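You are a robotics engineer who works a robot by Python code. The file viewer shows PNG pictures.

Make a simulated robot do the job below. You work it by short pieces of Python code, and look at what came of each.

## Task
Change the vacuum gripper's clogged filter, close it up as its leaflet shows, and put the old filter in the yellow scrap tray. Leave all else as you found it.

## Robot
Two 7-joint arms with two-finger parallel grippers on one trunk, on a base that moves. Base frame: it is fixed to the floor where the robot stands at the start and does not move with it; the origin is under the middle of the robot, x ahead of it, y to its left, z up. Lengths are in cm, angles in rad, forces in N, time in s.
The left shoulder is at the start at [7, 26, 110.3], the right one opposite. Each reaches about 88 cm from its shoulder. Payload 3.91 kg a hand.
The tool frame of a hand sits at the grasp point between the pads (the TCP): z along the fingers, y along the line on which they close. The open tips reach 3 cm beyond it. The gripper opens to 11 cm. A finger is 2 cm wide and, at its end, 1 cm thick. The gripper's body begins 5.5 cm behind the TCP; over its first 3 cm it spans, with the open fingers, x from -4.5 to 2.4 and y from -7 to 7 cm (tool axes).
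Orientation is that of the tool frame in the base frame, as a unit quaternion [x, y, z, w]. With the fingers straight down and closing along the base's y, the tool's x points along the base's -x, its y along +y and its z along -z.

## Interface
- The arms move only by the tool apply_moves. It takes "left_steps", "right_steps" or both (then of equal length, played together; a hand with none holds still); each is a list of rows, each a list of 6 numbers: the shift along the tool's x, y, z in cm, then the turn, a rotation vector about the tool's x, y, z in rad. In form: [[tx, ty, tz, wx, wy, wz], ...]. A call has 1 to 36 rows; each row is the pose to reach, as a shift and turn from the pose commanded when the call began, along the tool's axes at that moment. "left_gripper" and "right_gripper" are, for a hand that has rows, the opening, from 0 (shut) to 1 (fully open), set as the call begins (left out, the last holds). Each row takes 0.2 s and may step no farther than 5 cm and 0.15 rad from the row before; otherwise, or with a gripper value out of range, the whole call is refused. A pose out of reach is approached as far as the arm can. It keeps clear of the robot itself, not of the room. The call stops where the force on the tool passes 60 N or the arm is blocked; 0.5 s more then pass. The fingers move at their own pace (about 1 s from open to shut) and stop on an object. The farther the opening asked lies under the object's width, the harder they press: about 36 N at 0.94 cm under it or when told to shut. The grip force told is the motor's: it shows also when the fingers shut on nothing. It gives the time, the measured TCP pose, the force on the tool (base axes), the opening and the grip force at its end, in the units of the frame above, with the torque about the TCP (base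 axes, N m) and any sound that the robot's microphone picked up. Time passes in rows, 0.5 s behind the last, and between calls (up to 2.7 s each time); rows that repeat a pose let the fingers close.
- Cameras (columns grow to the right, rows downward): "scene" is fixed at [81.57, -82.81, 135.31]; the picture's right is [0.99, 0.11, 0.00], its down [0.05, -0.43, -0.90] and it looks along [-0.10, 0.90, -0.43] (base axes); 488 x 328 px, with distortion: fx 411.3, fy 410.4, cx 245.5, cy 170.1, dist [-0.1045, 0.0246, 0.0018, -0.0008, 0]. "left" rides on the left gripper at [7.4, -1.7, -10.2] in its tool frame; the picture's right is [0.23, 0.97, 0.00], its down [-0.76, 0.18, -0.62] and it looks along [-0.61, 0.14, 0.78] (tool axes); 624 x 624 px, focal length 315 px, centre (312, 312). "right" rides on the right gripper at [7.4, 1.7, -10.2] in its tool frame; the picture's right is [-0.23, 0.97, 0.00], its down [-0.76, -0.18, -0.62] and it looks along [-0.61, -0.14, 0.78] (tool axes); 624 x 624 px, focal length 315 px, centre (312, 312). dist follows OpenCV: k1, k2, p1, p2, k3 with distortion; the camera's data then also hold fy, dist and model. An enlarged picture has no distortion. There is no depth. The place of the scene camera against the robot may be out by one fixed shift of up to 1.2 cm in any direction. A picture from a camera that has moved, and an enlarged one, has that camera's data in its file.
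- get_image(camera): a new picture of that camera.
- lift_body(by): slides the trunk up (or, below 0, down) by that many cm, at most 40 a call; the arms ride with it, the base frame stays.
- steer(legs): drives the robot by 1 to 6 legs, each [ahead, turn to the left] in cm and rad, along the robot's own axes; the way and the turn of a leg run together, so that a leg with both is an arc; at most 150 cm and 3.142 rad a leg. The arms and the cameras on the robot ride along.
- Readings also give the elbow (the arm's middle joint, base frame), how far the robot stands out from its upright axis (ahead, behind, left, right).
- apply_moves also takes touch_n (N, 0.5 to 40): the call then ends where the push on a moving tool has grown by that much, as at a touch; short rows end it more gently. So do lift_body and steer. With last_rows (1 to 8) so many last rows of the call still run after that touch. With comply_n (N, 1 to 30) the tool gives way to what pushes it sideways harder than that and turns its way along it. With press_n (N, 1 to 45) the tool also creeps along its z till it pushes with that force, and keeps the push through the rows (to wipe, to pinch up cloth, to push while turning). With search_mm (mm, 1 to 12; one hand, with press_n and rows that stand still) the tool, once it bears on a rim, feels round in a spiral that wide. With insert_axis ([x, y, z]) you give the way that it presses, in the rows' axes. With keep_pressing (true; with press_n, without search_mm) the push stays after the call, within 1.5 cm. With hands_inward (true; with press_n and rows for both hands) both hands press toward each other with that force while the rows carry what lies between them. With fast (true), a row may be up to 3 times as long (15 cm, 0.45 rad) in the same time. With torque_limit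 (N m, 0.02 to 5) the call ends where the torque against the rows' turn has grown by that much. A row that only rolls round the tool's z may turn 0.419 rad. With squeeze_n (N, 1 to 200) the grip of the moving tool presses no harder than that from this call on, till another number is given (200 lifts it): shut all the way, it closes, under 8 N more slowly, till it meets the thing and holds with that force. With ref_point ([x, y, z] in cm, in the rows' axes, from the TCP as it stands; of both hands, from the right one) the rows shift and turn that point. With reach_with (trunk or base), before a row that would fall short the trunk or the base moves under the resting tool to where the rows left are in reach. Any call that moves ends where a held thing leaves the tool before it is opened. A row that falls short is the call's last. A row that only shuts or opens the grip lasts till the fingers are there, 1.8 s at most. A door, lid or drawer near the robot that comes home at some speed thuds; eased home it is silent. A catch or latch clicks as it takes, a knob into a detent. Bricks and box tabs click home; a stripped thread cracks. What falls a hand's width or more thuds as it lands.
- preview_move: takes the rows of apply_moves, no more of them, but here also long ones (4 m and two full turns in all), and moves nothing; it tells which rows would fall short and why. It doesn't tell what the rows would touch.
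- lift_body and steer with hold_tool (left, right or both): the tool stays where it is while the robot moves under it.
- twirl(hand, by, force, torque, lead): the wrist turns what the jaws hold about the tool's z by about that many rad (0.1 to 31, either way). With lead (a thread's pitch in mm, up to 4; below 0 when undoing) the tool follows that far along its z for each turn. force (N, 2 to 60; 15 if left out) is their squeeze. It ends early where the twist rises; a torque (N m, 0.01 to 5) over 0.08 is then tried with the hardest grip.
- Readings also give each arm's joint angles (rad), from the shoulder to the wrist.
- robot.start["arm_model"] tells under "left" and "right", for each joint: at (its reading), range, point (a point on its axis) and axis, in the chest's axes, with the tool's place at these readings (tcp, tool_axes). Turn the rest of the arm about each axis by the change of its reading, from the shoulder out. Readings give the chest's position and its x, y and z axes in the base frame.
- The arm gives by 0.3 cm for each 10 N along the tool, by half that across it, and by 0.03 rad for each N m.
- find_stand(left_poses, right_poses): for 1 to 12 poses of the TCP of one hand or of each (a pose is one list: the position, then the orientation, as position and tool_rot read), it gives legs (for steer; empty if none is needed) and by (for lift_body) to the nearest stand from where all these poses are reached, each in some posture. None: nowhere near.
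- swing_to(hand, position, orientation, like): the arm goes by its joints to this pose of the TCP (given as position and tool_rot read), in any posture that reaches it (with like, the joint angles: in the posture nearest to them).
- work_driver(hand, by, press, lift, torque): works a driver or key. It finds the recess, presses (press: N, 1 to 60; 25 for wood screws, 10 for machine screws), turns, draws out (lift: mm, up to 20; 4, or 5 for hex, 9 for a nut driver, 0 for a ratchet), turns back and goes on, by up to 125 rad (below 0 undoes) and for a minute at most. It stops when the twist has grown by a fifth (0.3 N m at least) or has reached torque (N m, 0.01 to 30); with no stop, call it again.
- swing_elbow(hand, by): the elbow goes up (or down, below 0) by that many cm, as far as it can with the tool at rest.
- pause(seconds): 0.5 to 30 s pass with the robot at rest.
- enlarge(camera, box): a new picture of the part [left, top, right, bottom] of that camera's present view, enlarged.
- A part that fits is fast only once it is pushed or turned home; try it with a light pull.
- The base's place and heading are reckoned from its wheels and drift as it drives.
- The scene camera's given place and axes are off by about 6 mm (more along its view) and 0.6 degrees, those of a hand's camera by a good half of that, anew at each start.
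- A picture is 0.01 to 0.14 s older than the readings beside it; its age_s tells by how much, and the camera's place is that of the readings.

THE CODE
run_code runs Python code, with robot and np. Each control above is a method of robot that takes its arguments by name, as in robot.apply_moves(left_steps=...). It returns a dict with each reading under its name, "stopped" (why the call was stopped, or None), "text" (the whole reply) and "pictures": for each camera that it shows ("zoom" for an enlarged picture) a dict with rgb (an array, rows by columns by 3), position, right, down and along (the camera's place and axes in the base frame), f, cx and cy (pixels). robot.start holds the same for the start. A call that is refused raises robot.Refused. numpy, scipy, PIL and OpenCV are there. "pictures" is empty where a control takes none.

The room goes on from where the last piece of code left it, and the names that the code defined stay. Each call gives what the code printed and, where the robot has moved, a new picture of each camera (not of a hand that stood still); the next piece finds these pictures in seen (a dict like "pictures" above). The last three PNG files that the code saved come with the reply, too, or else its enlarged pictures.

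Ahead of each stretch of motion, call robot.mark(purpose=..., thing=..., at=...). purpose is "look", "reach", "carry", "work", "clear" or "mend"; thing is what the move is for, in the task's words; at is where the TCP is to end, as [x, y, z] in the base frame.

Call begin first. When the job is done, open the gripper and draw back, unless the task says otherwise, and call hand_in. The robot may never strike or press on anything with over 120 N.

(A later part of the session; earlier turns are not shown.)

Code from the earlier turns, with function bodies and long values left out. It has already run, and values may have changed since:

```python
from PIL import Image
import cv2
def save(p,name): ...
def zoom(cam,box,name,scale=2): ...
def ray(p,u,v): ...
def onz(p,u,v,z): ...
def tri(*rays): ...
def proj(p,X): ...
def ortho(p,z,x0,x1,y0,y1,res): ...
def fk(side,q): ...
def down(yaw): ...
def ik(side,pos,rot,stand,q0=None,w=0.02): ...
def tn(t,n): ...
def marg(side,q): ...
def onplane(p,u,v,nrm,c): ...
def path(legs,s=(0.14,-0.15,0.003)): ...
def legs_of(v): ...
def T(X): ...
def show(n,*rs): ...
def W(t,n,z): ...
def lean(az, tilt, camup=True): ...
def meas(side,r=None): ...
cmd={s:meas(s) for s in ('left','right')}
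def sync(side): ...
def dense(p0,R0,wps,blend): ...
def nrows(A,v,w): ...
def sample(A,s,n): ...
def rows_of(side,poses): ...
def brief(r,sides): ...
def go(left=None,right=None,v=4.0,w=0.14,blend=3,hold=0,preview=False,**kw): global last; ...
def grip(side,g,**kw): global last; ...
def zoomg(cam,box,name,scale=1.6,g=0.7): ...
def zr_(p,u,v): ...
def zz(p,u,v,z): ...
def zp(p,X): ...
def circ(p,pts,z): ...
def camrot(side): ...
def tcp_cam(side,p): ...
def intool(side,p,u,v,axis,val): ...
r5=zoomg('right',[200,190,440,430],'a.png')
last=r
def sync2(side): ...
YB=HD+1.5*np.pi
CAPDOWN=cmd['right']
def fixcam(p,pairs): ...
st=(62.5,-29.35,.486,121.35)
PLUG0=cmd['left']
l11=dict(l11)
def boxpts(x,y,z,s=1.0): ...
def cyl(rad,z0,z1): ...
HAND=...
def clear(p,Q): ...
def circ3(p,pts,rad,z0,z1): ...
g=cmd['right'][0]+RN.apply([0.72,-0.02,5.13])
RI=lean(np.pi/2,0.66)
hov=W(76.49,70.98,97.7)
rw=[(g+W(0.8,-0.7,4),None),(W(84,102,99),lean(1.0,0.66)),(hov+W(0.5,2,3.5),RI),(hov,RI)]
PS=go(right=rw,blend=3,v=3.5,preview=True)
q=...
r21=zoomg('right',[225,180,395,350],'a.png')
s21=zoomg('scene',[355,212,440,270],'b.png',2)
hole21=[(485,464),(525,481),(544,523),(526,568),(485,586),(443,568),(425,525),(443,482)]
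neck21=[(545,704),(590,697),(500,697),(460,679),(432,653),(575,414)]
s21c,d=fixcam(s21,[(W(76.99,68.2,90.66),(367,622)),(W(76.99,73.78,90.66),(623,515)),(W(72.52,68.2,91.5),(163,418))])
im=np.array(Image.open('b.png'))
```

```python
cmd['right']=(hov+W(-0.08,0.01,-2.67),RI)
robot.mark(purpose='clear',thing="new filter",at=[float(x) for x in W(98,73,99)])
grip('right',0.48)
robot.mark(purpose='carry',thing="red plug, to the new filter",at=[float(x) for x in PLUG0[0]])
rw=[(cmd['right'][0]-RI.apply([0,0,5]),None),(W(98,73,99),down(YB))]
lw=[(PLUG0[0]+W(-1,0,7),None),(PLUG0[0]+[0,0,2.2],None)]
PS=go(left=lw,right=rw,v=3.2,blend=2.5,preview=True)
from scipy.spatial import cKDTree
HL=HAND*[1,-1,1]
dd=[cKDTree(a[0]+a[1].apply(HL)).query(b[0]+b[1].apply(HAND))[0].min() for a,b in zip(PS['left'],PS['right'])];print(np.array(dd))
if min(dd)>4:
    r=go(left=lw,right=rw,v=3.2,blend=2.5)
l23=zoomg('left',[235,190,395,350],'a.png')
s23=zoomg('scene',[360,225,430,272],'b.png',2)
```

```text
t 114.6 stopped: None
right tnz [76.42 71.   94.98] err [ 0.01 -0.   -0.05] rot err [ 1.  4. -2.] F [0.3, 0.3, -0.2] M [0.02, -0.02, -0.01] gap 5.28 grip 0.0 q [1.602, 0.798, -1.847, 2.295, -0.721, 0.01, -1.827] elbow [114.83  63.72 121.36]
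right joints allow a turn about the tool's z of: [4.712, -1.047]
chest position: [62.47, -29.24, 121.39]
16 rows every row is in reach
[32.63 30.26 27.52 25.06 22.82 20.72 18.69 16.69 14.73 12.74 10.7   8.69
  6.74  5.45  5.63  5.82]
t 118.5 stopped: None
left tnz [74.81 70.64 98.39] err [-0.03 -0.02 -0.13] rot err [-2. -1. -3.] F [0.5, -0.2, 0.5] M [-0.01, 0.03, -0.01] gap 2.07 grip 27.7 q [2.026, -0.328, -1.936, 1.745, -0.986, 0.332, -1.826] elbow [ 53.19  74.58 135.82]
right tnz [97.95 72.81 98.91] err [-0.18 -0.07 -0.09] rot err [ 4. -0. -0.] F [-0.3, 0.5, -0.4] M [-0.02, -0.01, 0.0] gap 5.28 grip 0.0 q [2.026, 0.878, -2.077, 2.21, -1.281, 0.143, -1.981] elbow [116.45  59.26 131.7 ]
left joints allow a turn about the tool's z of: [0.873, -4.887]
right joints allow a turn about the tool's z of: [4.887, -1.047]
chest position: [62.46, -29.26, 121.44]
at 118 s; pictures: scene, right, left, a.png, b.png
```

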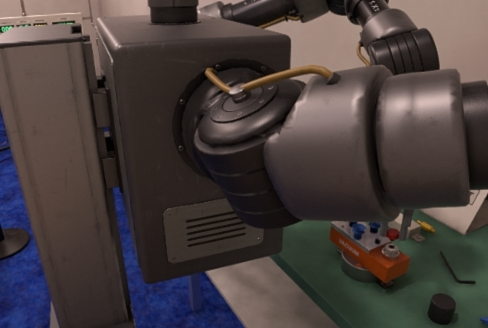

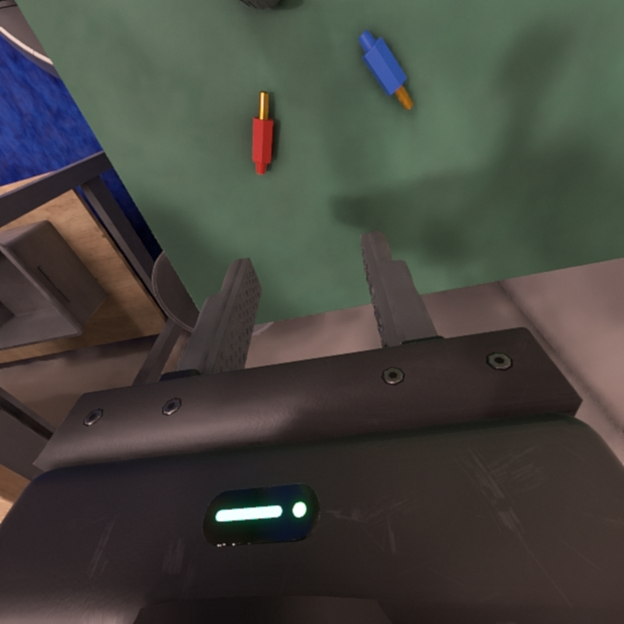

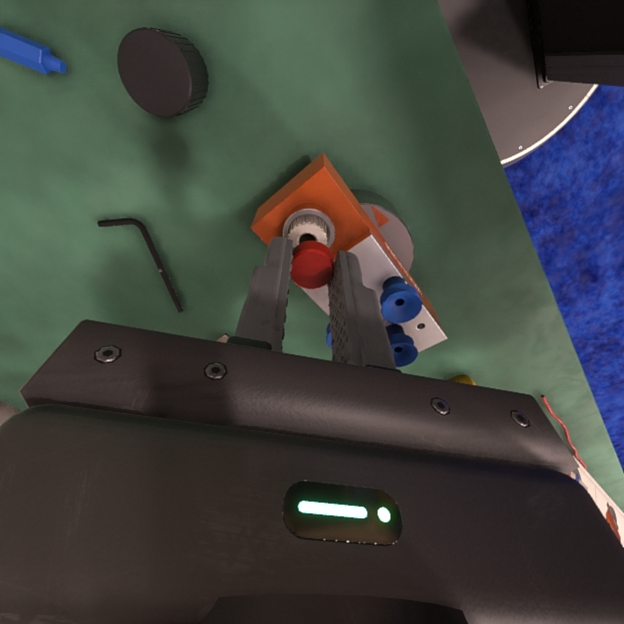

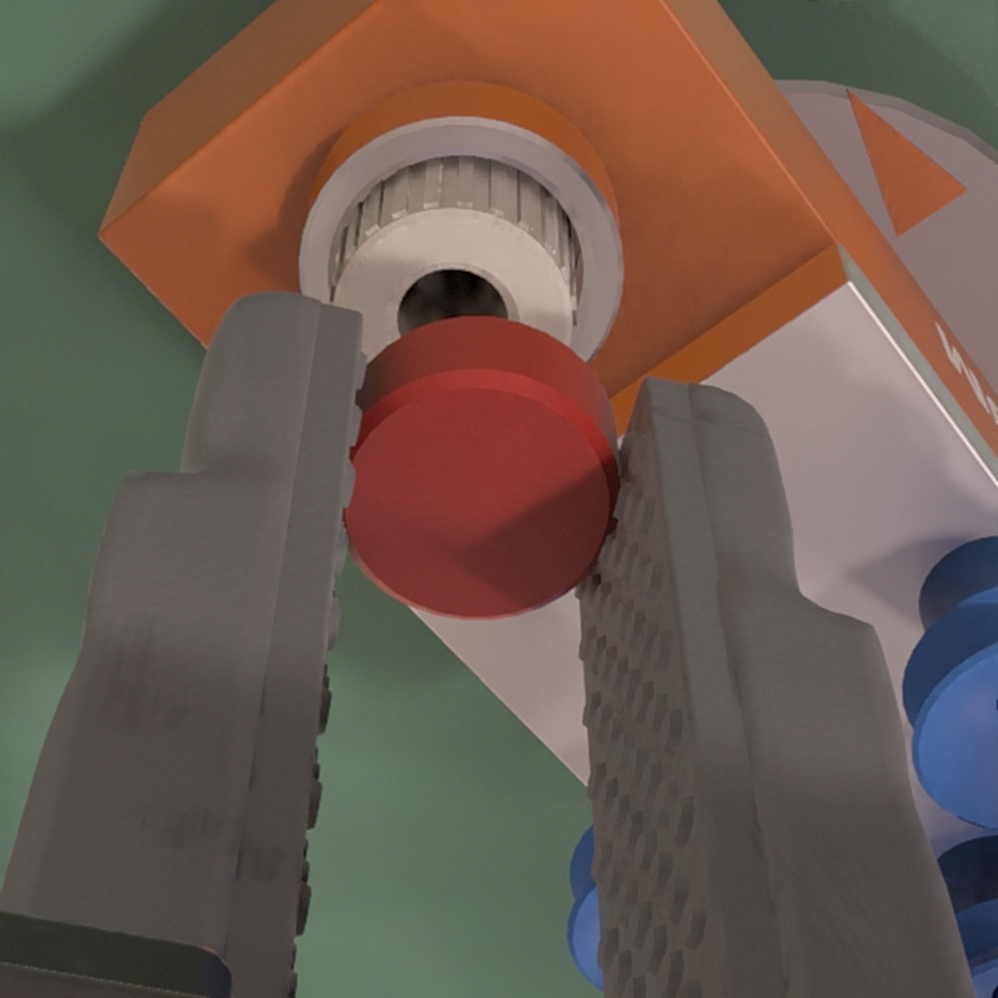

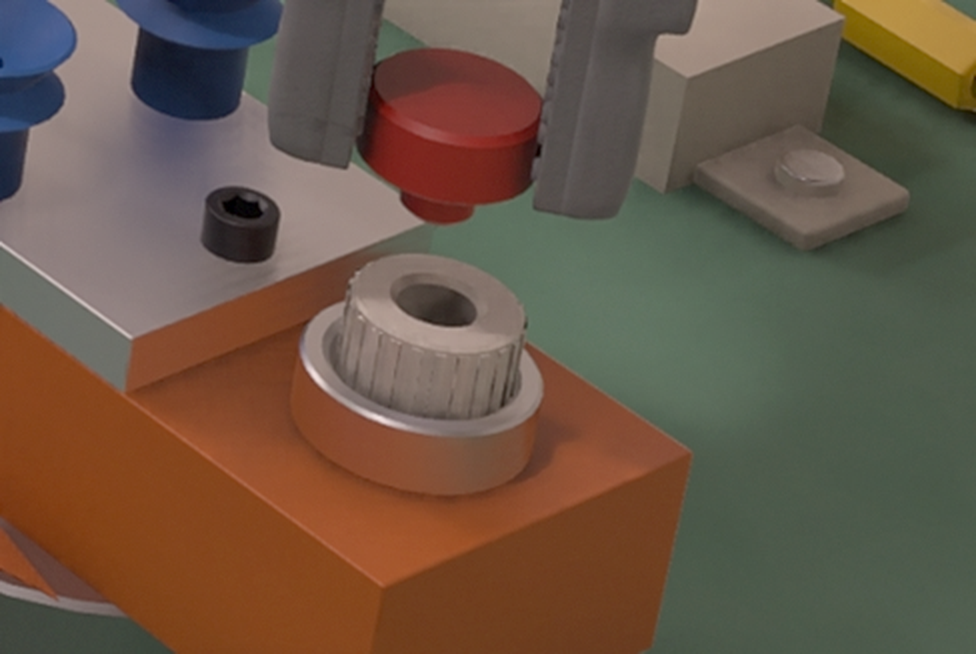

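```python
tp,tq=tcp_cam('left',l23);print(T(tp))
hole23=[(452,269),(480,277),(500,298),(506,318),(425,277),(404,298),(397,320),(400,337)]
neck23=[(462,117),(550,142),(605,200),(623,265),(610,330),(300,260),(320,190),(380,138),(302,292)]
plug23=[(480,387),(555,409),(609,490),(585,565),(485,617),(400,590),(348,510),(380,425)]
plugb23=[(480,317),(545,330),(595,375),(420,328),(372,358)]
Xn=circ3(l23,neck23,1.49,90,93);print('neck',T(Xn));zn=Xn[2]
print('hole',circ(l23,hole23,zn+1))
neck11=[(475,211),(560,233),(620,285),(648,365),(400,228),(350,260),(315,297)]
tp1,tq1=tcp_cam('left',l11)
for z in (91.4,91.6,91.8):
    print(z,'l11 neck',circ(l11,neck11,z),'plug',circ(l11,plug23,z+2),'| now neck',circ(l23,neck23,z),'hole',circ(l23,hole23,z+.95),'plug',circ(l23,plug23,z+4.2))
s23c,d=fixcam(s23,[(W(76.99,68.2,90.66),(383,591)),(W(76.99,73.78,90.66),(692,454)),(W(72.52,68.2,91.5),(133,338))])
hc=zz(s23c,434,299,92.6);print('hole',T(hc))
for z in (95.7,95.8,95.9):print('plug top',T(zz(s23c,457,93,z)))
```

```text
[74.95 70.88 98.37]
neck [74.94 71.13 91.59]
hole (array([75.01, 71.16]), 0.48, 0.006)
91.4 l11 neck (array([74.66, 71.11]), 1.495, 0.011) plug (array([74.59, 71.08]), 1.016, 0.011) | now neck (array([74.87, 71.19]), 1.507, 0.007) hole (array([74.92, 71.24]), 0.488, 0.006) plug (array([74.79, 71.  ]), 1.001, 0.011)
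91.6 l11 neck (array([74.74, 71.04]), 1.476, 0.011) plug (array([74.69, 71.01]), 1.0, 0.011) | now neck (array([74.94, 71.13]), 1.489, 0.007) hole (array([74.99, 71.17]), 0.481, 0.006) plug (array([74.88, 70.93]), 0.985, 0.011)
91.8 l11 neck (array([74.82, 70.97]), 1.456, 0.011) plug (array([74.78, 70.93]), 0.985, 0.011) | now neck (array([75.01, 71.07]), 1.471, 0.007) hole (array([75.07, 71.11]), 0.475, 0.006) plug (array([74.98, 70.85]), 0.97, 0.011)
shift [ 0.29  2.11 -0.36] [-1.49 -2.91  1.88 -0.67 -0.33  3.72  0.29  2.11 -0.36]
hole [74.74 71.08 92.6 ]
plug top [74.55 71.   95.7 ]
plug top [74.65 70.88 95.8 ]
plug top [74.75 70.75 95.9 ]
at 118 s; pictures: none, as the robot has not moved
```

```python
pc=PLUG0[0]+W(0.09,0.21,0)
robot.mark(purpose='work',thing="red plug (push it into the new filter)",at=[float(x) for x in pc])
r=go(left=[(pc+[0,0,1.6],None),(pc-[0,0,0.6],None)],v=0.25,blend=0,touch_n=8)
l24=zoomg('left',[235,190,395,350],'a.png')
s24=zoomg('scene',[360,225,430,272],'b.png',2)
```

```text
t 121.5 stopped: stopped in row 13 (left hand): the force on the tool changed by as much as was asked; the commanded pose now lies on the row's line, as far along as the tool got
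left tnz [75.03 71.03 96.21] err [ 0.2  -0.02  0.49] rot err [-2. -1. -3.] F [0.8, -0.5, 1.0] M [0.0, -0.01, 0.02] gap 2.07 grip 27.1 q [1.981, -0.344, -1.972, 1.724, -0.974, 0.295, -1.838] elbow [ 53.87  75.01 134.13]
left joints allow a turn about the tool's z of: [0.873, -4.887]
chest position: [62.49, -29.27, 121.43]
stopped in row 13 (left hand): the force on the tool changed by as much as was asked; the commanded pose now lies on the row's line, as far along as the tool got
at 122 s; pictures: scene, left, a.png, b.png
```

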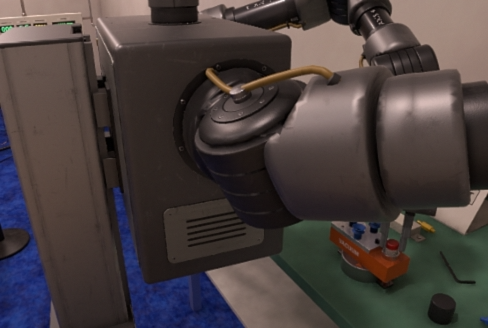

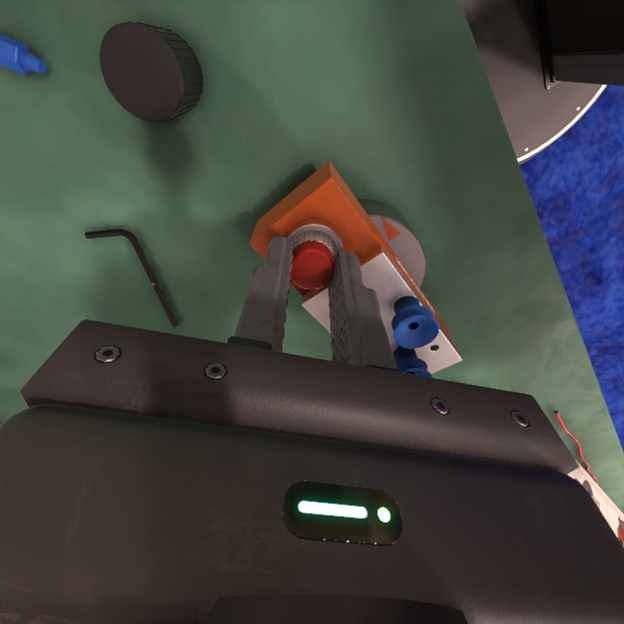

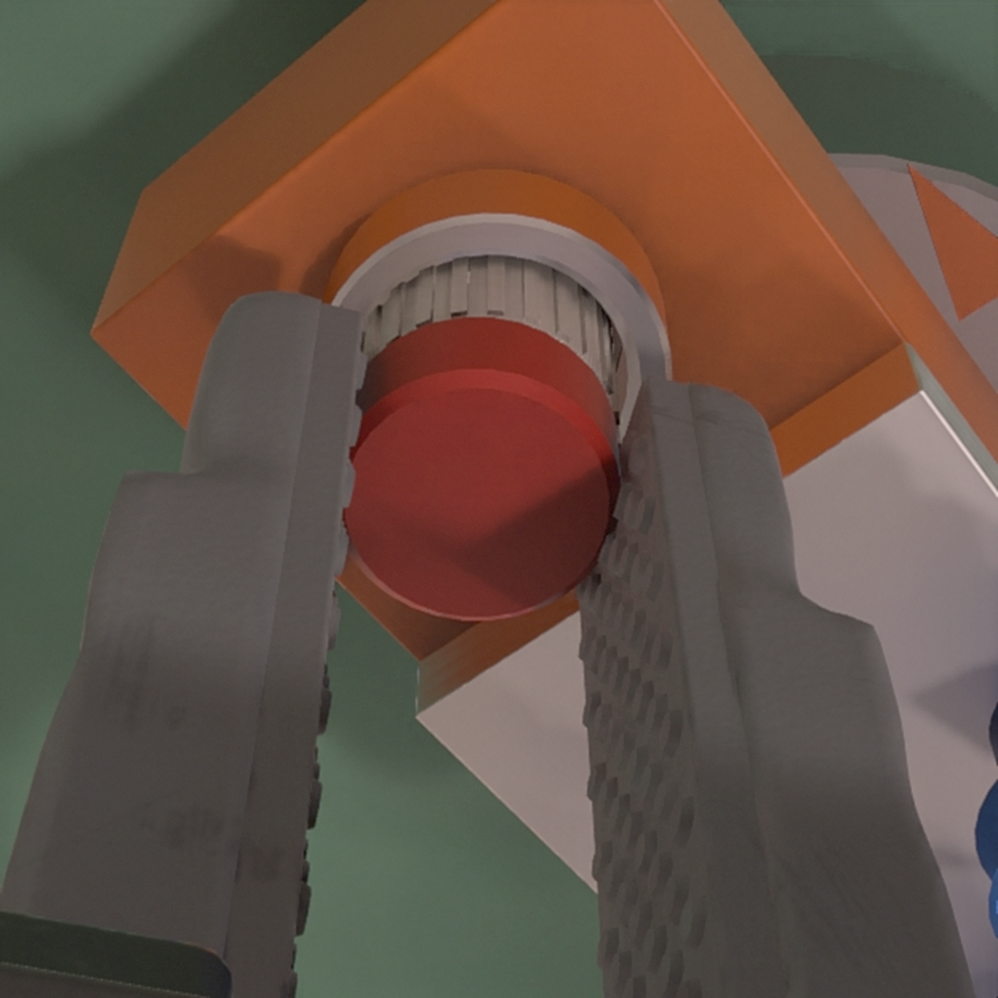

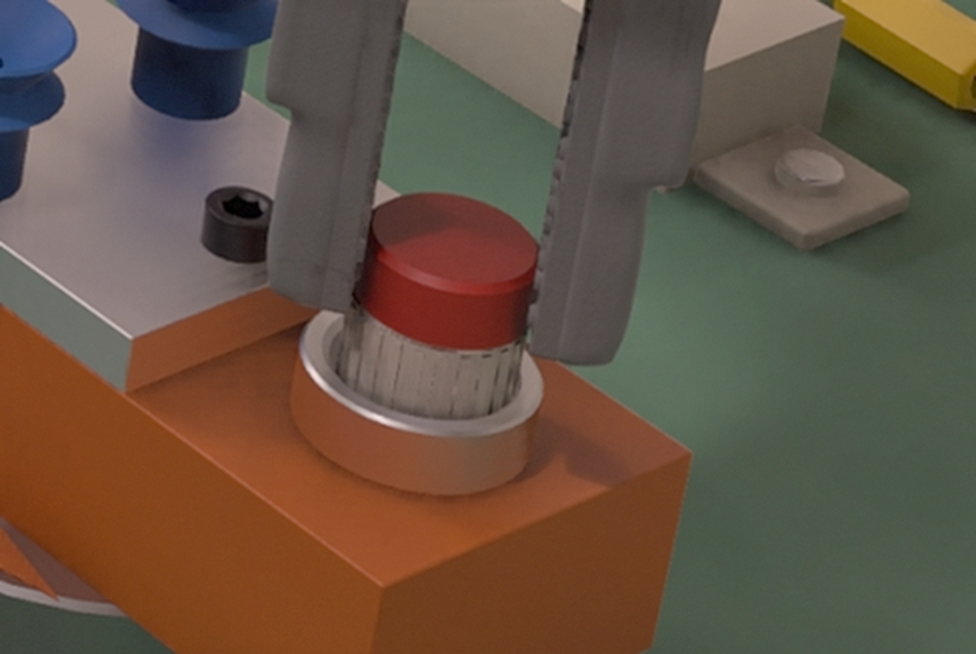

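```python
cmd['left']=(pc-[0,0,0.02],PLUG0[1])
robot.mark(purpose='clear',thing="red plug",at=[float(x) for x in W(48,72,116)])
grip('left',0.36)
robot.mark(purpose='reach',thing="filter cap",at=[float(x) for x in CAPDOWN[0]])
lw=[(pc+[0,0,6],None),(W(48,72,116),None)]
rw=[(CAPDOWN[0]+W(0.3,0,6.5),None),(CAPDOWN[0],None)]
PS=go(left=lw,right=rw,v=3.2,blend=2.5,preview=True)
dd=[cKDTree(a[0]+a[1].apply(HL)).query(b[0]+b[1].apply(HAND))[0].min() for a,b in zip(PS['left'],PS['right'])];print(np.array(dd))
if min(dd)>4:
    r=go(left=lw,right=rw,v=3.2,blend=2.5)
r25=zoomg('right',[200,190,440,430],'a.png')
s25=zoomg('scene',[360,225,430,272],'b.png',2)
```

```text
t 122.1 stopped: None
left tnz [74.88 71.01 96.23] err [ 0.09  0.09 -0.07] rot err [-2. -1. -3.] F [-0.5, 0.2, 0.0] M [0.01, 0.03, 0.0] gap 3.94 grip 0.0 q [1.981, -0.342, -1.974, 1.726, -0.974, 0.293, -1.838] elbow [ 53.87  75.01 134.13]
left joints allow a turn about the tool's z of: [0.873, -4.887]
chest position: [62.49, -29.26, 121.44]
13 rows every row is in reach
[ 5.06  3.79  3.54  4.69  5.9   7.42  9.19 11.34 14.09 16.8  20.08 22.99
 24.49]
at 122 s; pictures: scene, left, a.png, b.png
```

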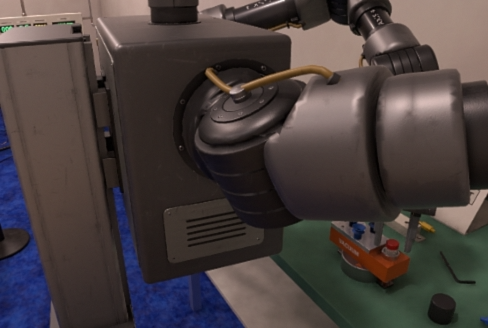

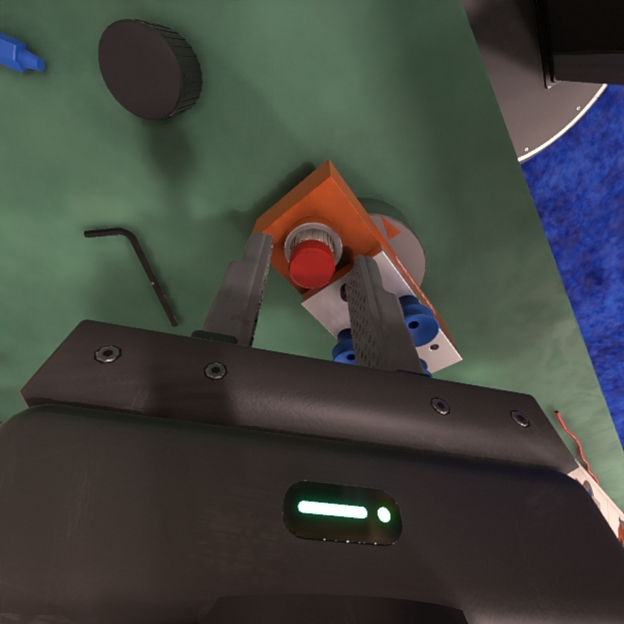

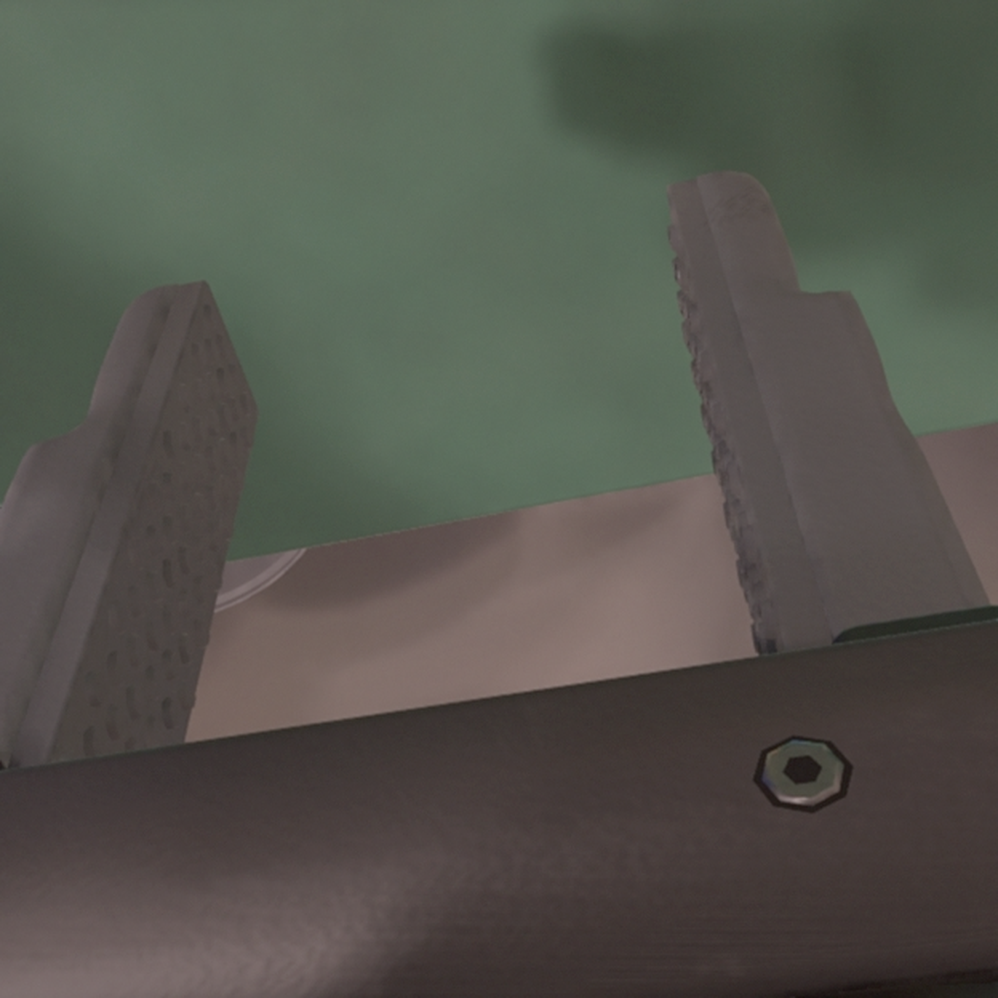

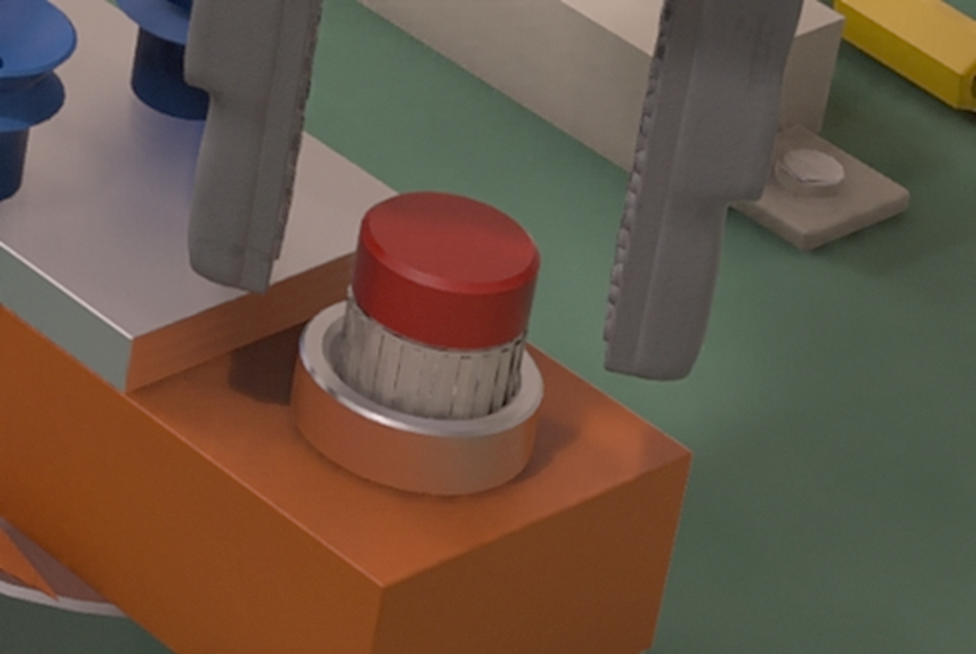

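```python
def play(PS,**kw):
    global last
    r=robot.apply_moves(**{k+'_steps':rows_of(k,PS[k]) for k in PS},**kw);last=r
    for k in PS:cmd[k]=PS[k][-1]
    brief(r,PS)
    if r['stopped']:
        for k in PS:sync(k)
    return r
PS['left']=PS['left']+[PS['left'][-1]]*2;PS['right']=[cmd['right']]*2+PS['right']
dd=[cKDTree(a[0]+a[1].apply(HL)).query(b[0]+b[1].apply(HAND))[0].min() for a,b in zip(PS['left'],PS['right'])];print(np.array(dd))
r=play(PS)
r25=zoomg('right',[200,190,440,430],'a.png')
s25=zoomg('scene',[360,225,470,328],'b.png',2)
```

```text
[ 5.72  5.71  6.41  7.79  9.01 10.31 11.86 13.58 15.4  17.53 19.56 22.12
 23.8  24.24 24.49]
t 125.5 stopped: None
left tnz [ 47.83  72.12 115.83] err [ 0.    0.21 -0.17] rot err [-2. -1. -3.] F [-1.1, -0.5, 0.9] M [-0.01, 0.02, -0.02] gap 3.94 grip 0.1 q [2.419, 0.473, -1.815, 2.346, -1.121, 0.634, -1.991] elbow [ 23.12  69.75 147.24]
right tnz [85.45 73.05 89.61] err [ 0.01  0.07 -0.04] rot err [ 2.  4. -0.] F [0.4, 0.8, 0.0] M [-0.03, -0.02, 0.01] gap 5.28 grip 0.0 q [1.738, 0.52, -2.049, 2.197, -1.161, -0.106, -1.641] elbow [106.72  70.24 125.47]
left joints allow a turn about the tool's z of: [0.873, -4.887]
right joints allow a turn about the tool's z of: [4.538, -1.396]
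chest position: [62.42, -29.35, 121.38]
at 125 s; pictures: scene, right, left, a.png, b.png
```

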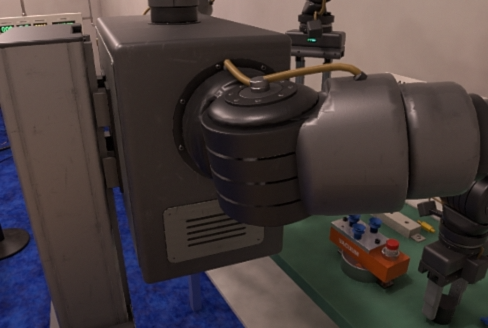

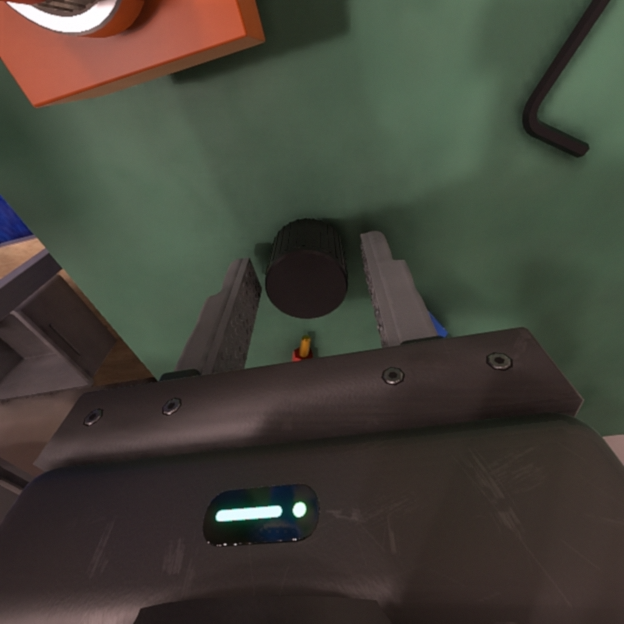

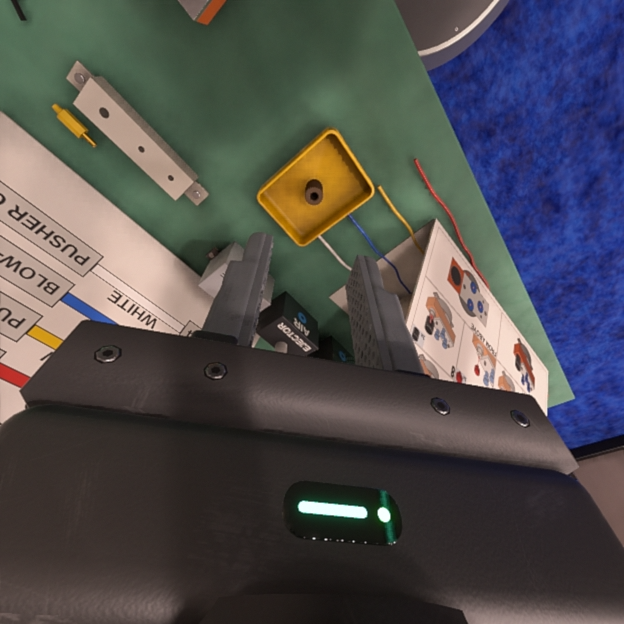

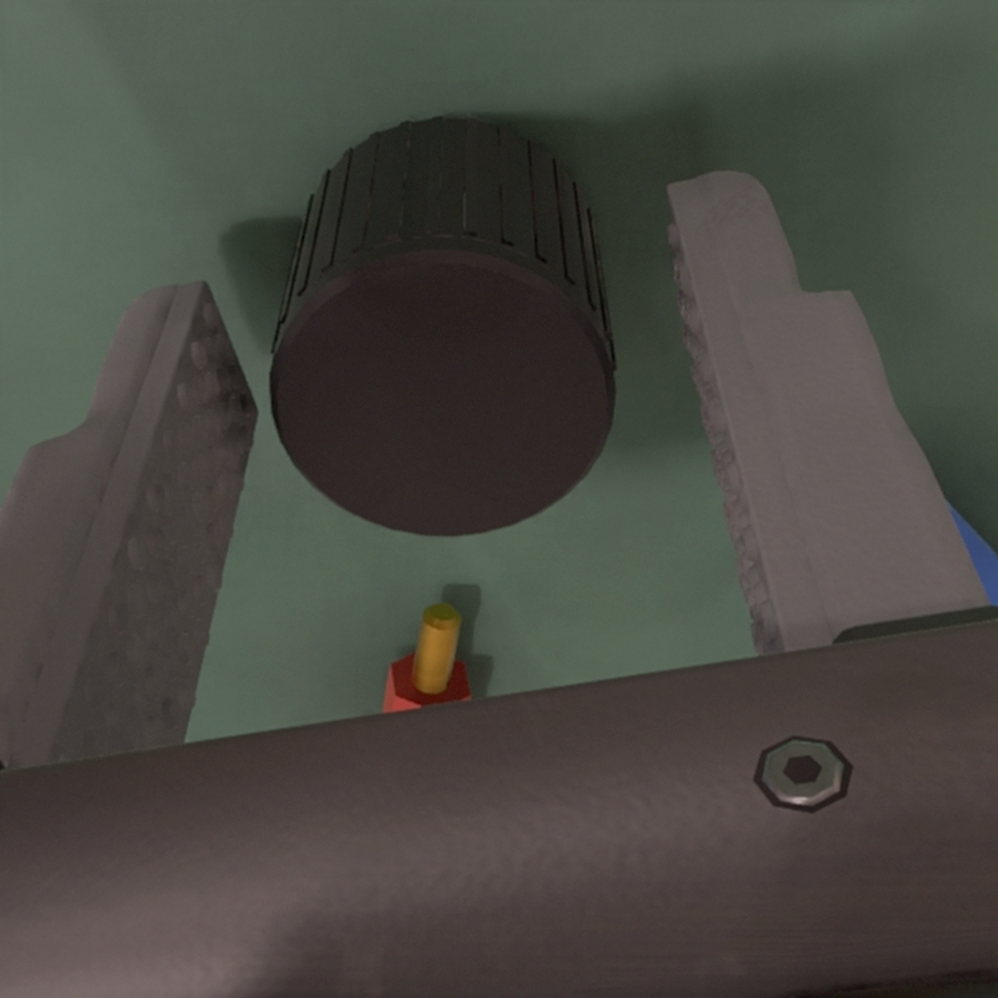

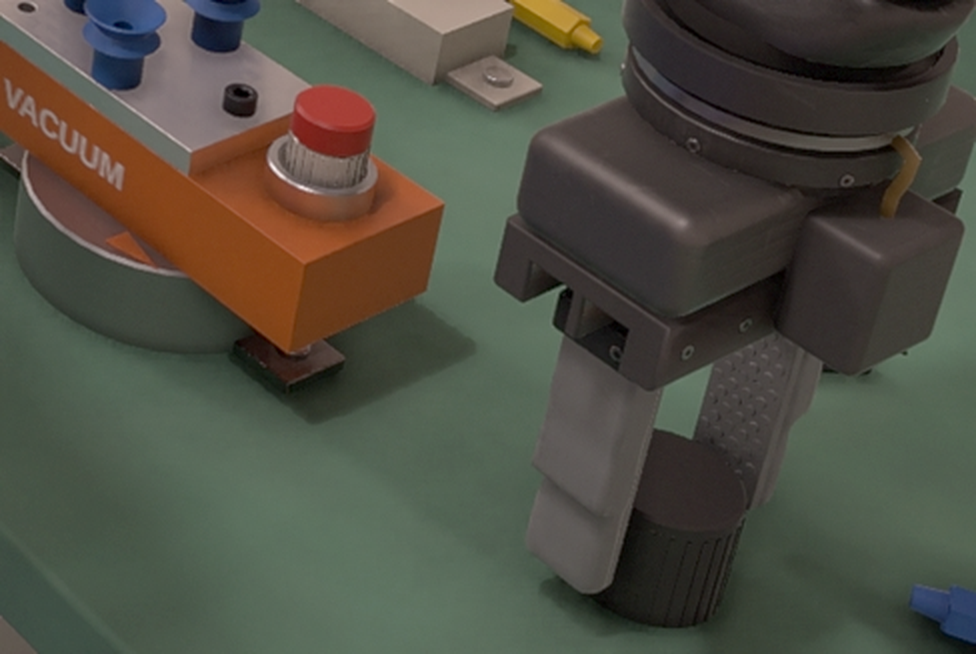

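```python
c=cmd['right'][0]+cmd['right'][1].apply([-0.17,-0.07,0])
r=play({'right':[(c,down(YB))]*5},right_gripper=0.0,squeeze_n=25)
hv=W(74.9,70.9,99.6)
robot.mark(purpose='carry',thing="filter cap, onto its neck",at=[float(x) for x in W(74.9,70.9,96.5)])
if r['right_grasp_force']>15 and r['right_finger_gap']>3.4:
    r=go(right=[(c+[0,0,11],None),(hv+W(1.5,0,2.0),None),(hv,None)],v=2.8,blend=2)
r26=zoomg('right',[215,150,415,350],'a.png')
s26=zoomg('scene',[355,208,440,270],'b.png',2)
```

```text
t 127.0 stopped: None
right tnz [85.53 72.79 89.79] err [-0.19  0.04  0.14] rot err [ 2.  4. -0.] F [0.2, -1.2, -0.5] M [0.02, 0.0, 0.03] gap 3.71 grip 21.5 q [1.74, 0.527, -2.049, 2.204, -1.162, -0.108, -1.642] elbow [106.89  70.24 125.57]
right joints allow a turn about the tool's z of: [4.538, -1.396]
chest position: [62.4, -29.34, 121.38]
t 129.5 stopped: None
right tnz [74.89 70.63 99.46] err [-0.23 -0.15 -0.14] rot err [ 3.  1. -3.] F [0.0, 0.3, -0.4] M [0.04, 0.01, 0.01] gap 3.71 grip 21.3 q [1.955, 0.251, -1.873, 2.3, -1.173, 0.143, -1.239] elbow [ 96.87  72.75 134.75]
right joints allow a turn about the tool's z of: [4.189, -1.745]
chest position: [62.42, -29.38, 121.38]
at 130 s; pictures: scene, right, a.png, b.png
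```

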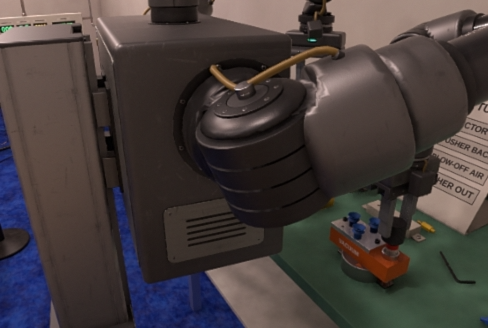

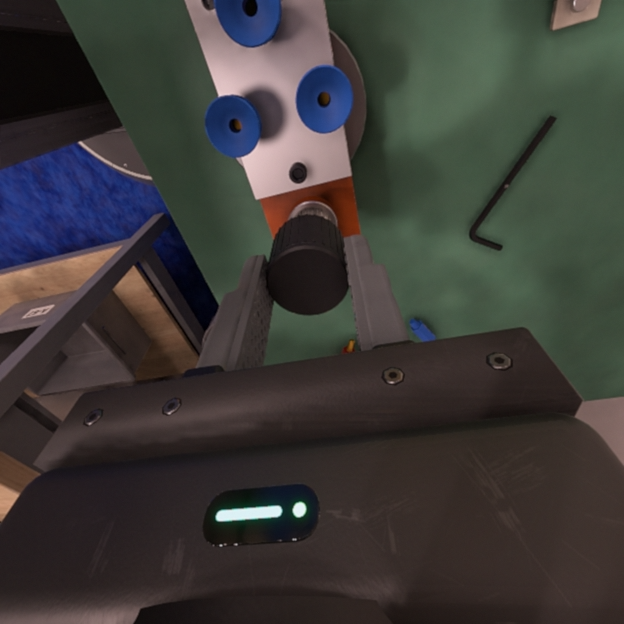

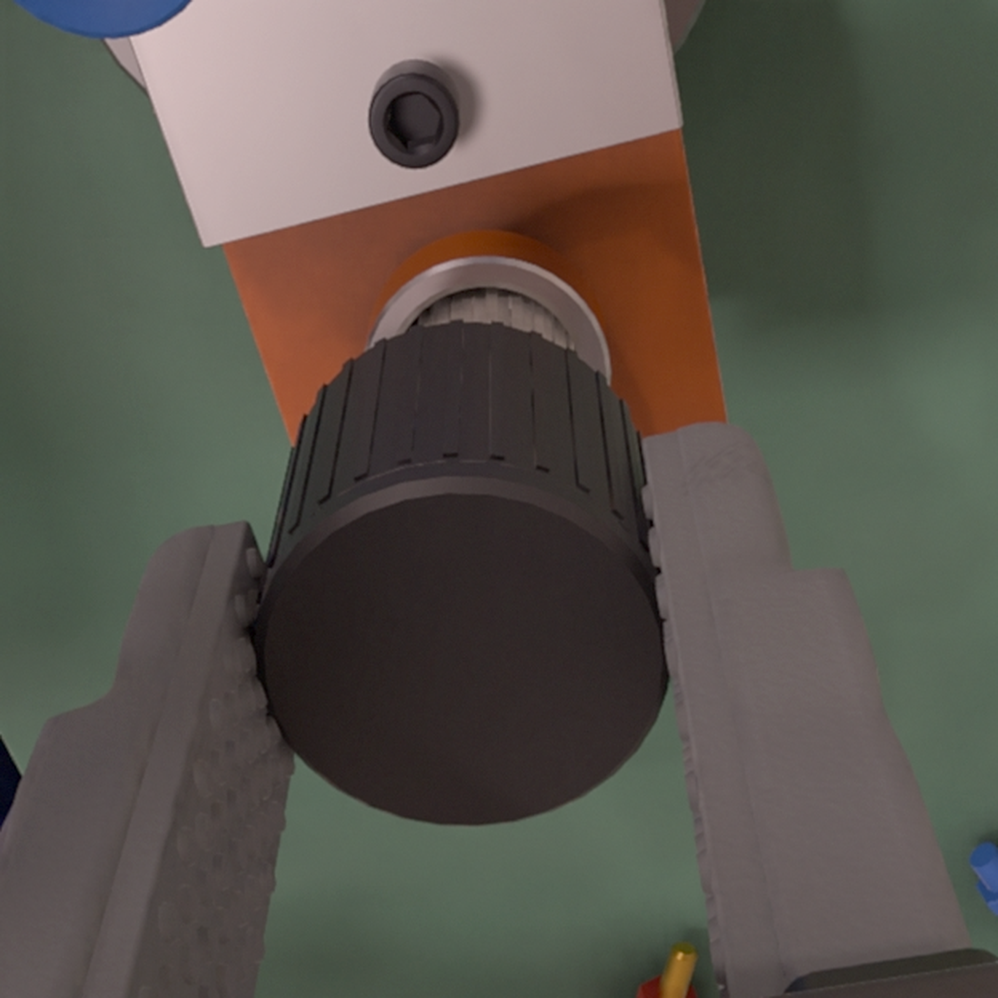

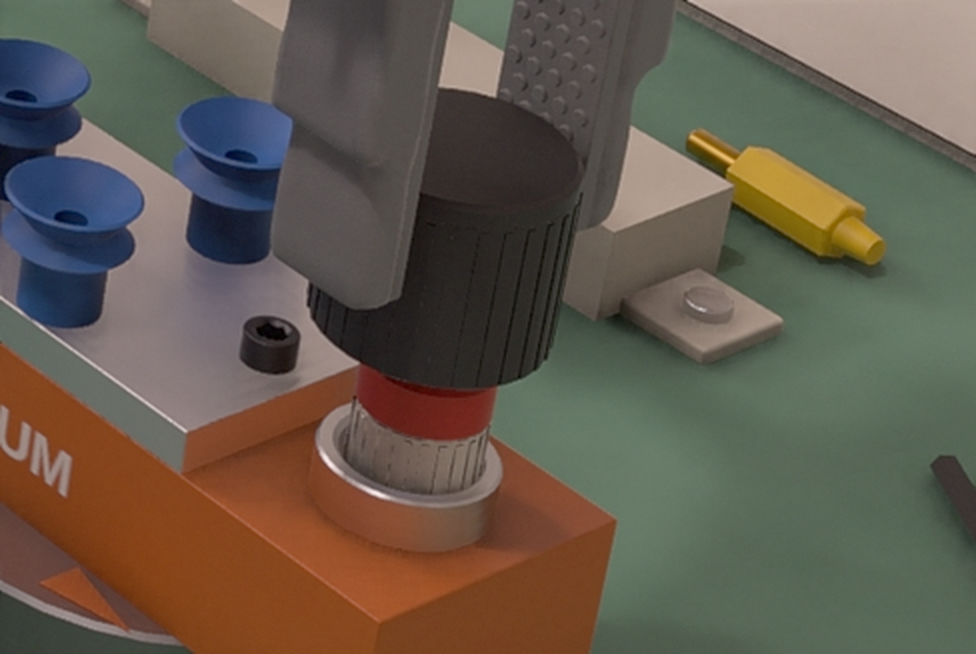

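```python
cap26=[(465,493),(560,515),(630,575),(660,660),(635,750),(570,805),(470,825),(370,805),(295,745),(266,650),(295,570),(370,512)]
neck26=[(490,257),(550,274),(590,310),(611,375),(440,267),(395,298),(368,345)]
Xc=circ3(r26,cap26,1.796,96,100);Xn=circ3(r26,neck26,1.49,90,93);print(T(Xc),T(Xn),T(Xn-Xc))
for z in (91.4,91.6):
    pn,pf=zz(r26,203,246,z-.1),zz(r26,683,126,z-.1);print(z,circ(r26,neck26,z),T((pn+pf)/2)+[2.28,.04,0],np.linalg.norm(pn-pf))
# reference: the cap on its thread, same hand heading
cap5=[(445,249),(530,268),(590,320),(612,385),(590,462),(535,507),(450,523),(365,503),(303,452),(281,380),(305,312),(365,266)]
X5=circ3(r5,cap5,1.796,92,97);print('ref cap',T(X5))
for z in (91.4,91.6):
    pn,pf=zz(r5,162,188,z-.1),zz(r5,606,14,z-.1);print(z,T((pn+pf)/2)+[2.28,.04,0],np.linalg.norm(pn-pf))
s26c,d=fixcam(s26,[(W(76.99,68.2,90.66),(380,626)),(W(76.99,73.78,90.66),(617,521)),(W(72.52,68.2,91.5),(186,432))])
im=np.array(Image.open('b.png'))
for z,rad in ((91.6,1.5),(94.55,1.95),(98.1,1.85)):
    for a in np.linspace(0,6.28,36):
        u,v=zp(s26c,W(74.8+rad*np.cos(a),70.99+rad*np.sin(a),z));cv2.circle(im,(int(round(u)),int(round(v))),1,(0,255,0),-1)
Image.fromarray(im[70:570,260:640]).resize((760,1000),Image.LANCZOS).save('c.png')
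print((tcp_cam('right',r26)[1]).apply([0,0,1000]))
```

```text
[75.26 70.56 97.78] [75.15 70.81 91.64] [-0.11  0.25 -6.14]
91.4 (array([75.25, 70.79]), 1.51, 0.004) [75.18 70.79 91.3 ] 5.6496320972438925
91.6 (array([75.16, 70.81]), 1.493, 0.004) [75.12 70.81 91.5 ] 5.588422648736368
ref cap [75.03 70.75 94.25]
91.4 [75.04 70.74 91.3 ] 5.6396378761257235
91.6 [74.97 70.78 91.5 ] 5.563529402763708
shift [ 0.34  2.24 -0.47] [-1.95 -1.87  1.49 -0.57  0.54  2.53  0.34  2.24 -0.47]
[   -0.67     1.74 -1000.  ]
at 130 s; pictures: c.png
```

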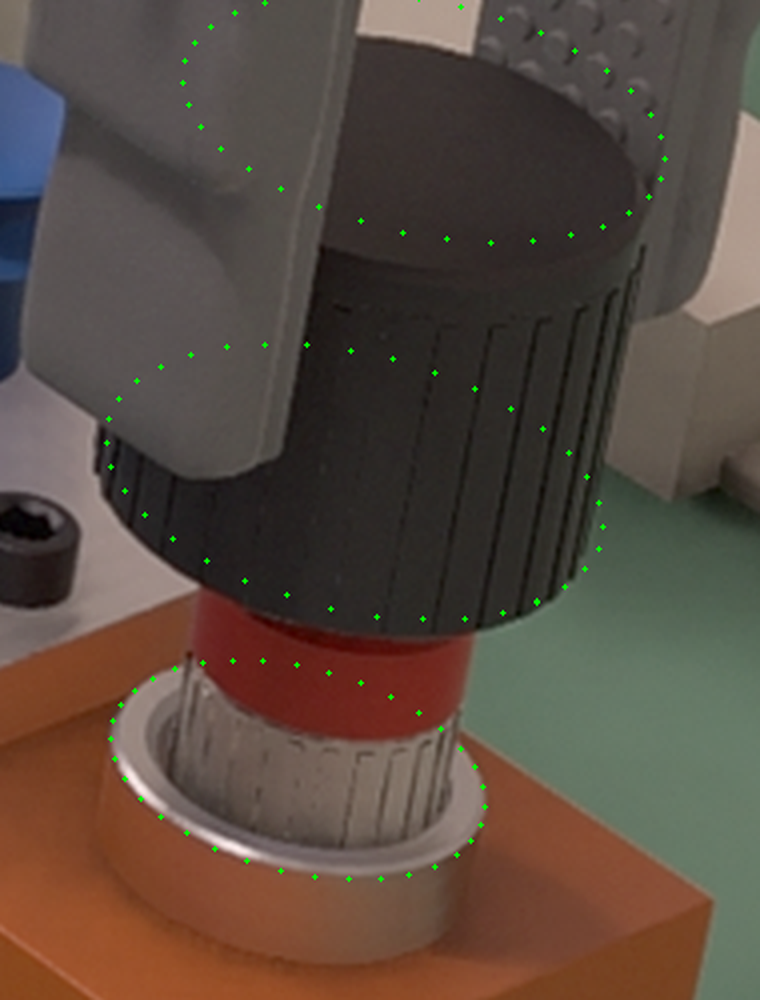

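```python
hv2=hv+W(-0.05,0.22,0)
r=go(right=[(hv2-[0,0,0.8],None),(np.r_[hv2[:2],95.9],None)],v=0.3,blend=0,touch_n=4)
r27=zoomg('right',[200,190,440,430],'a.png')
s27=zoomg('scene',[350,200,440,290],'b.png',2)
```

```text
t 132.6 stopped: stopped in row 13 (right hand): the force on the tool changed by as much as was asked; the commanded pose now lies on the row's line, as far along as the tool got
right tnz [74.92 71.03 96.73] err [-0.04 -0.11  0.83] rot err [ 1.  2. -0.] F [-0.1, 0.7, -0.4] M [-0.01, 0.06, 0.01] gap 3.71 grip 21.4 q [1.887, 0.237, -1.908, 2.271, -1.175, 0.075, -1.265] elbow [ 96.46  73.83 132.07]
right joints allow a turn about the tool's z of: [4.189, -1.745]
chest position: [62.41, -29.3, 121.29]
stopped in row 13 (right hand): the force on the tool changed by as much as was asked; the commanded pose now lies on the row's line, as far along as the tool got
at 133 s; pictures: scene, right, a.png, b.png
```

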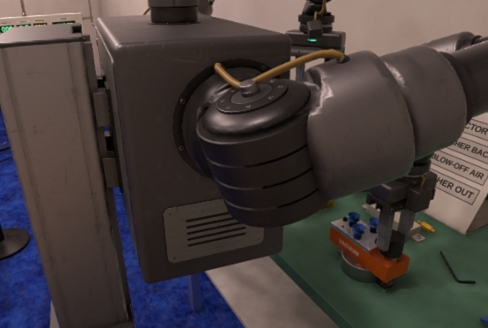

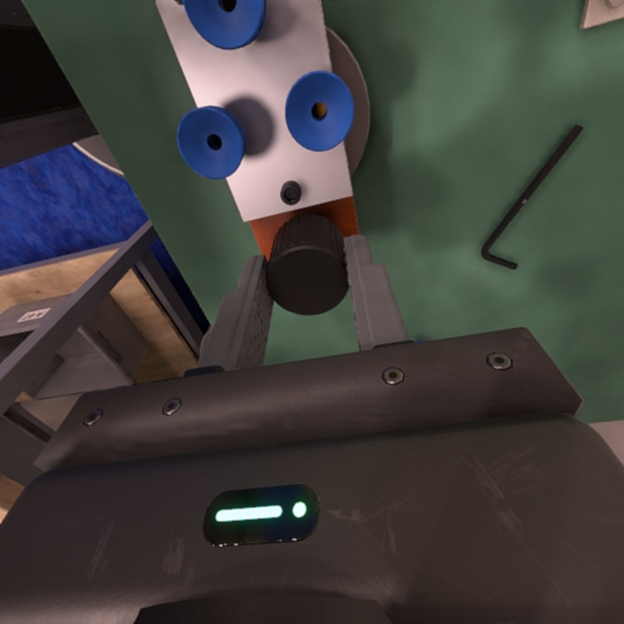

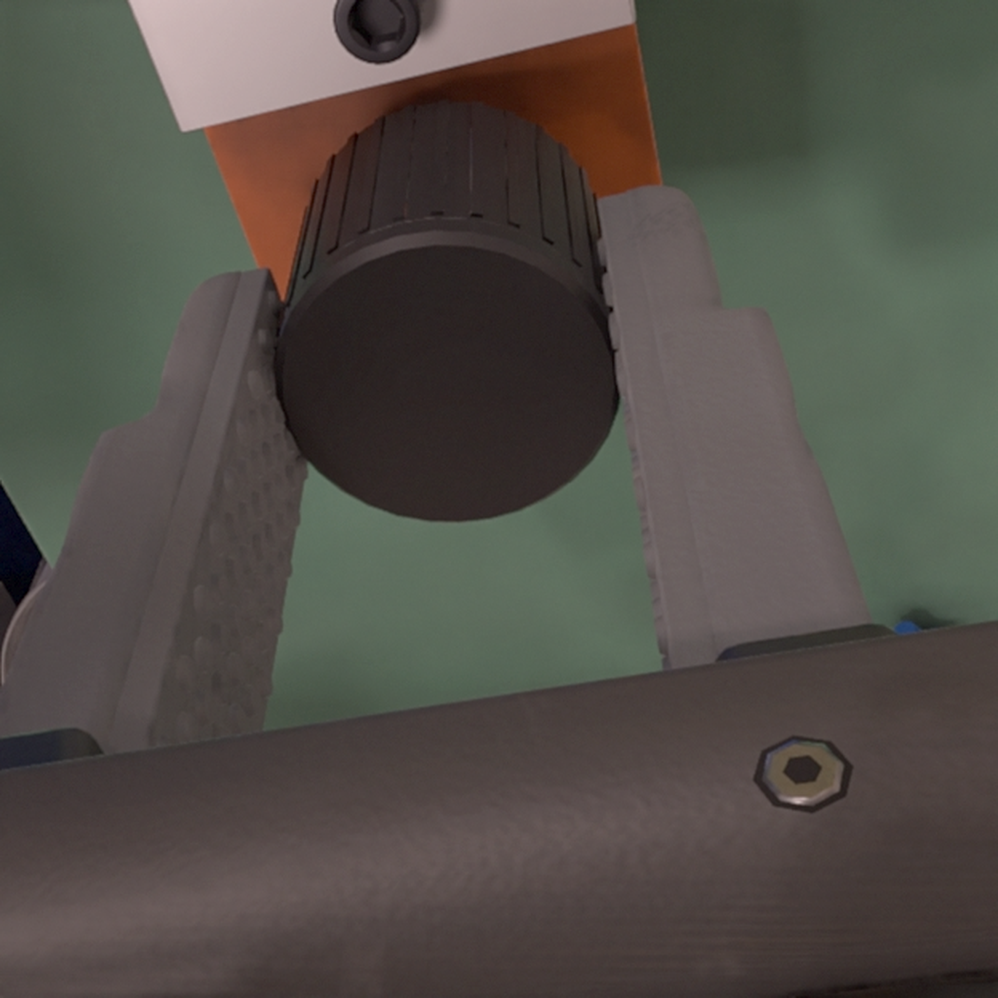

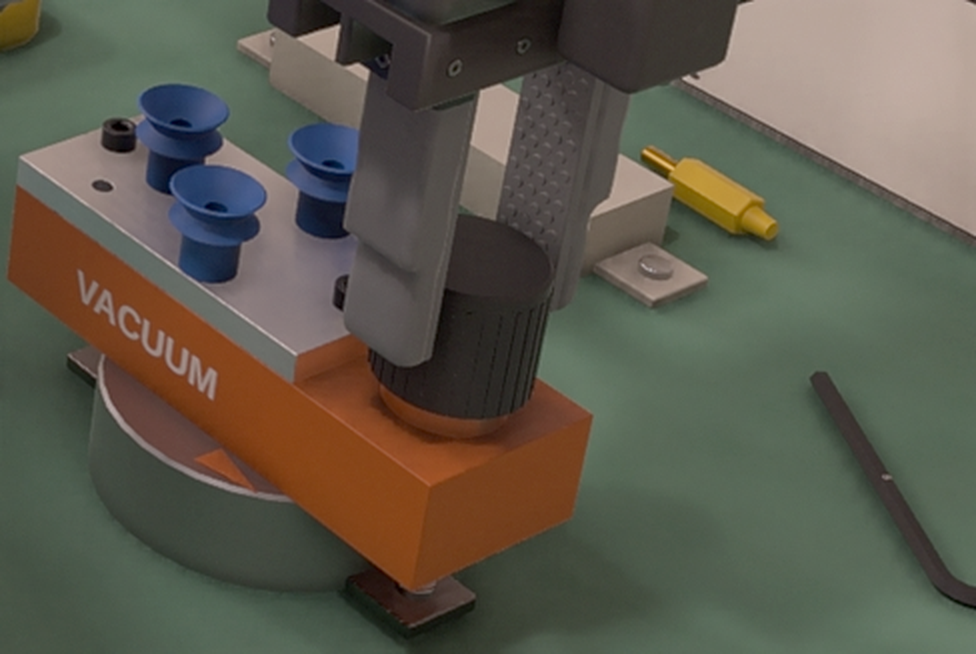

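```python
cmd['right']=(np.r_[hv2[:2],96.75],down(YB))
robot.mark(purpose='work',thing="filter cap (screw it on)",at=[float(hv2[0]),float(hv2[1]),95.8])
ang=np.cumsum([.15,.3]+[.38]*8+[.3,.15])
r=robot.apply_moves(right_steps=[[0,0,0,0,0,float(a)] for a in ang],press_n=5,torque_limit=0.25);last=r;brief(r,['right'])
r28=zoomg('right',[200,190,440,430],'a.png')
s28=zoomg('scene',[350,200,440,290],'b.png',2)
```

```text
t 135.4 stopped: None
right tnz [75.05 70.84 96.33] err [-0.12 -0.33 -0.42] rot err [   2.   -1. 2341.] F [-1.9, -5.3, 3.2] M [-0.09, 0.03, 0.04] gap 3.71 grip 21.6 q [1.791, 0.26, -1.794, 2.271, -1.307, 0.059, 2.676] elbow [ 97.39  73.97 129.04]
right joints allow a turn about the tool's z of: [0.349, -5.585]
chest position: [62.42, -29.34, 121.48]
at 135 s; pictures: scene, right, a.png, b.png
```

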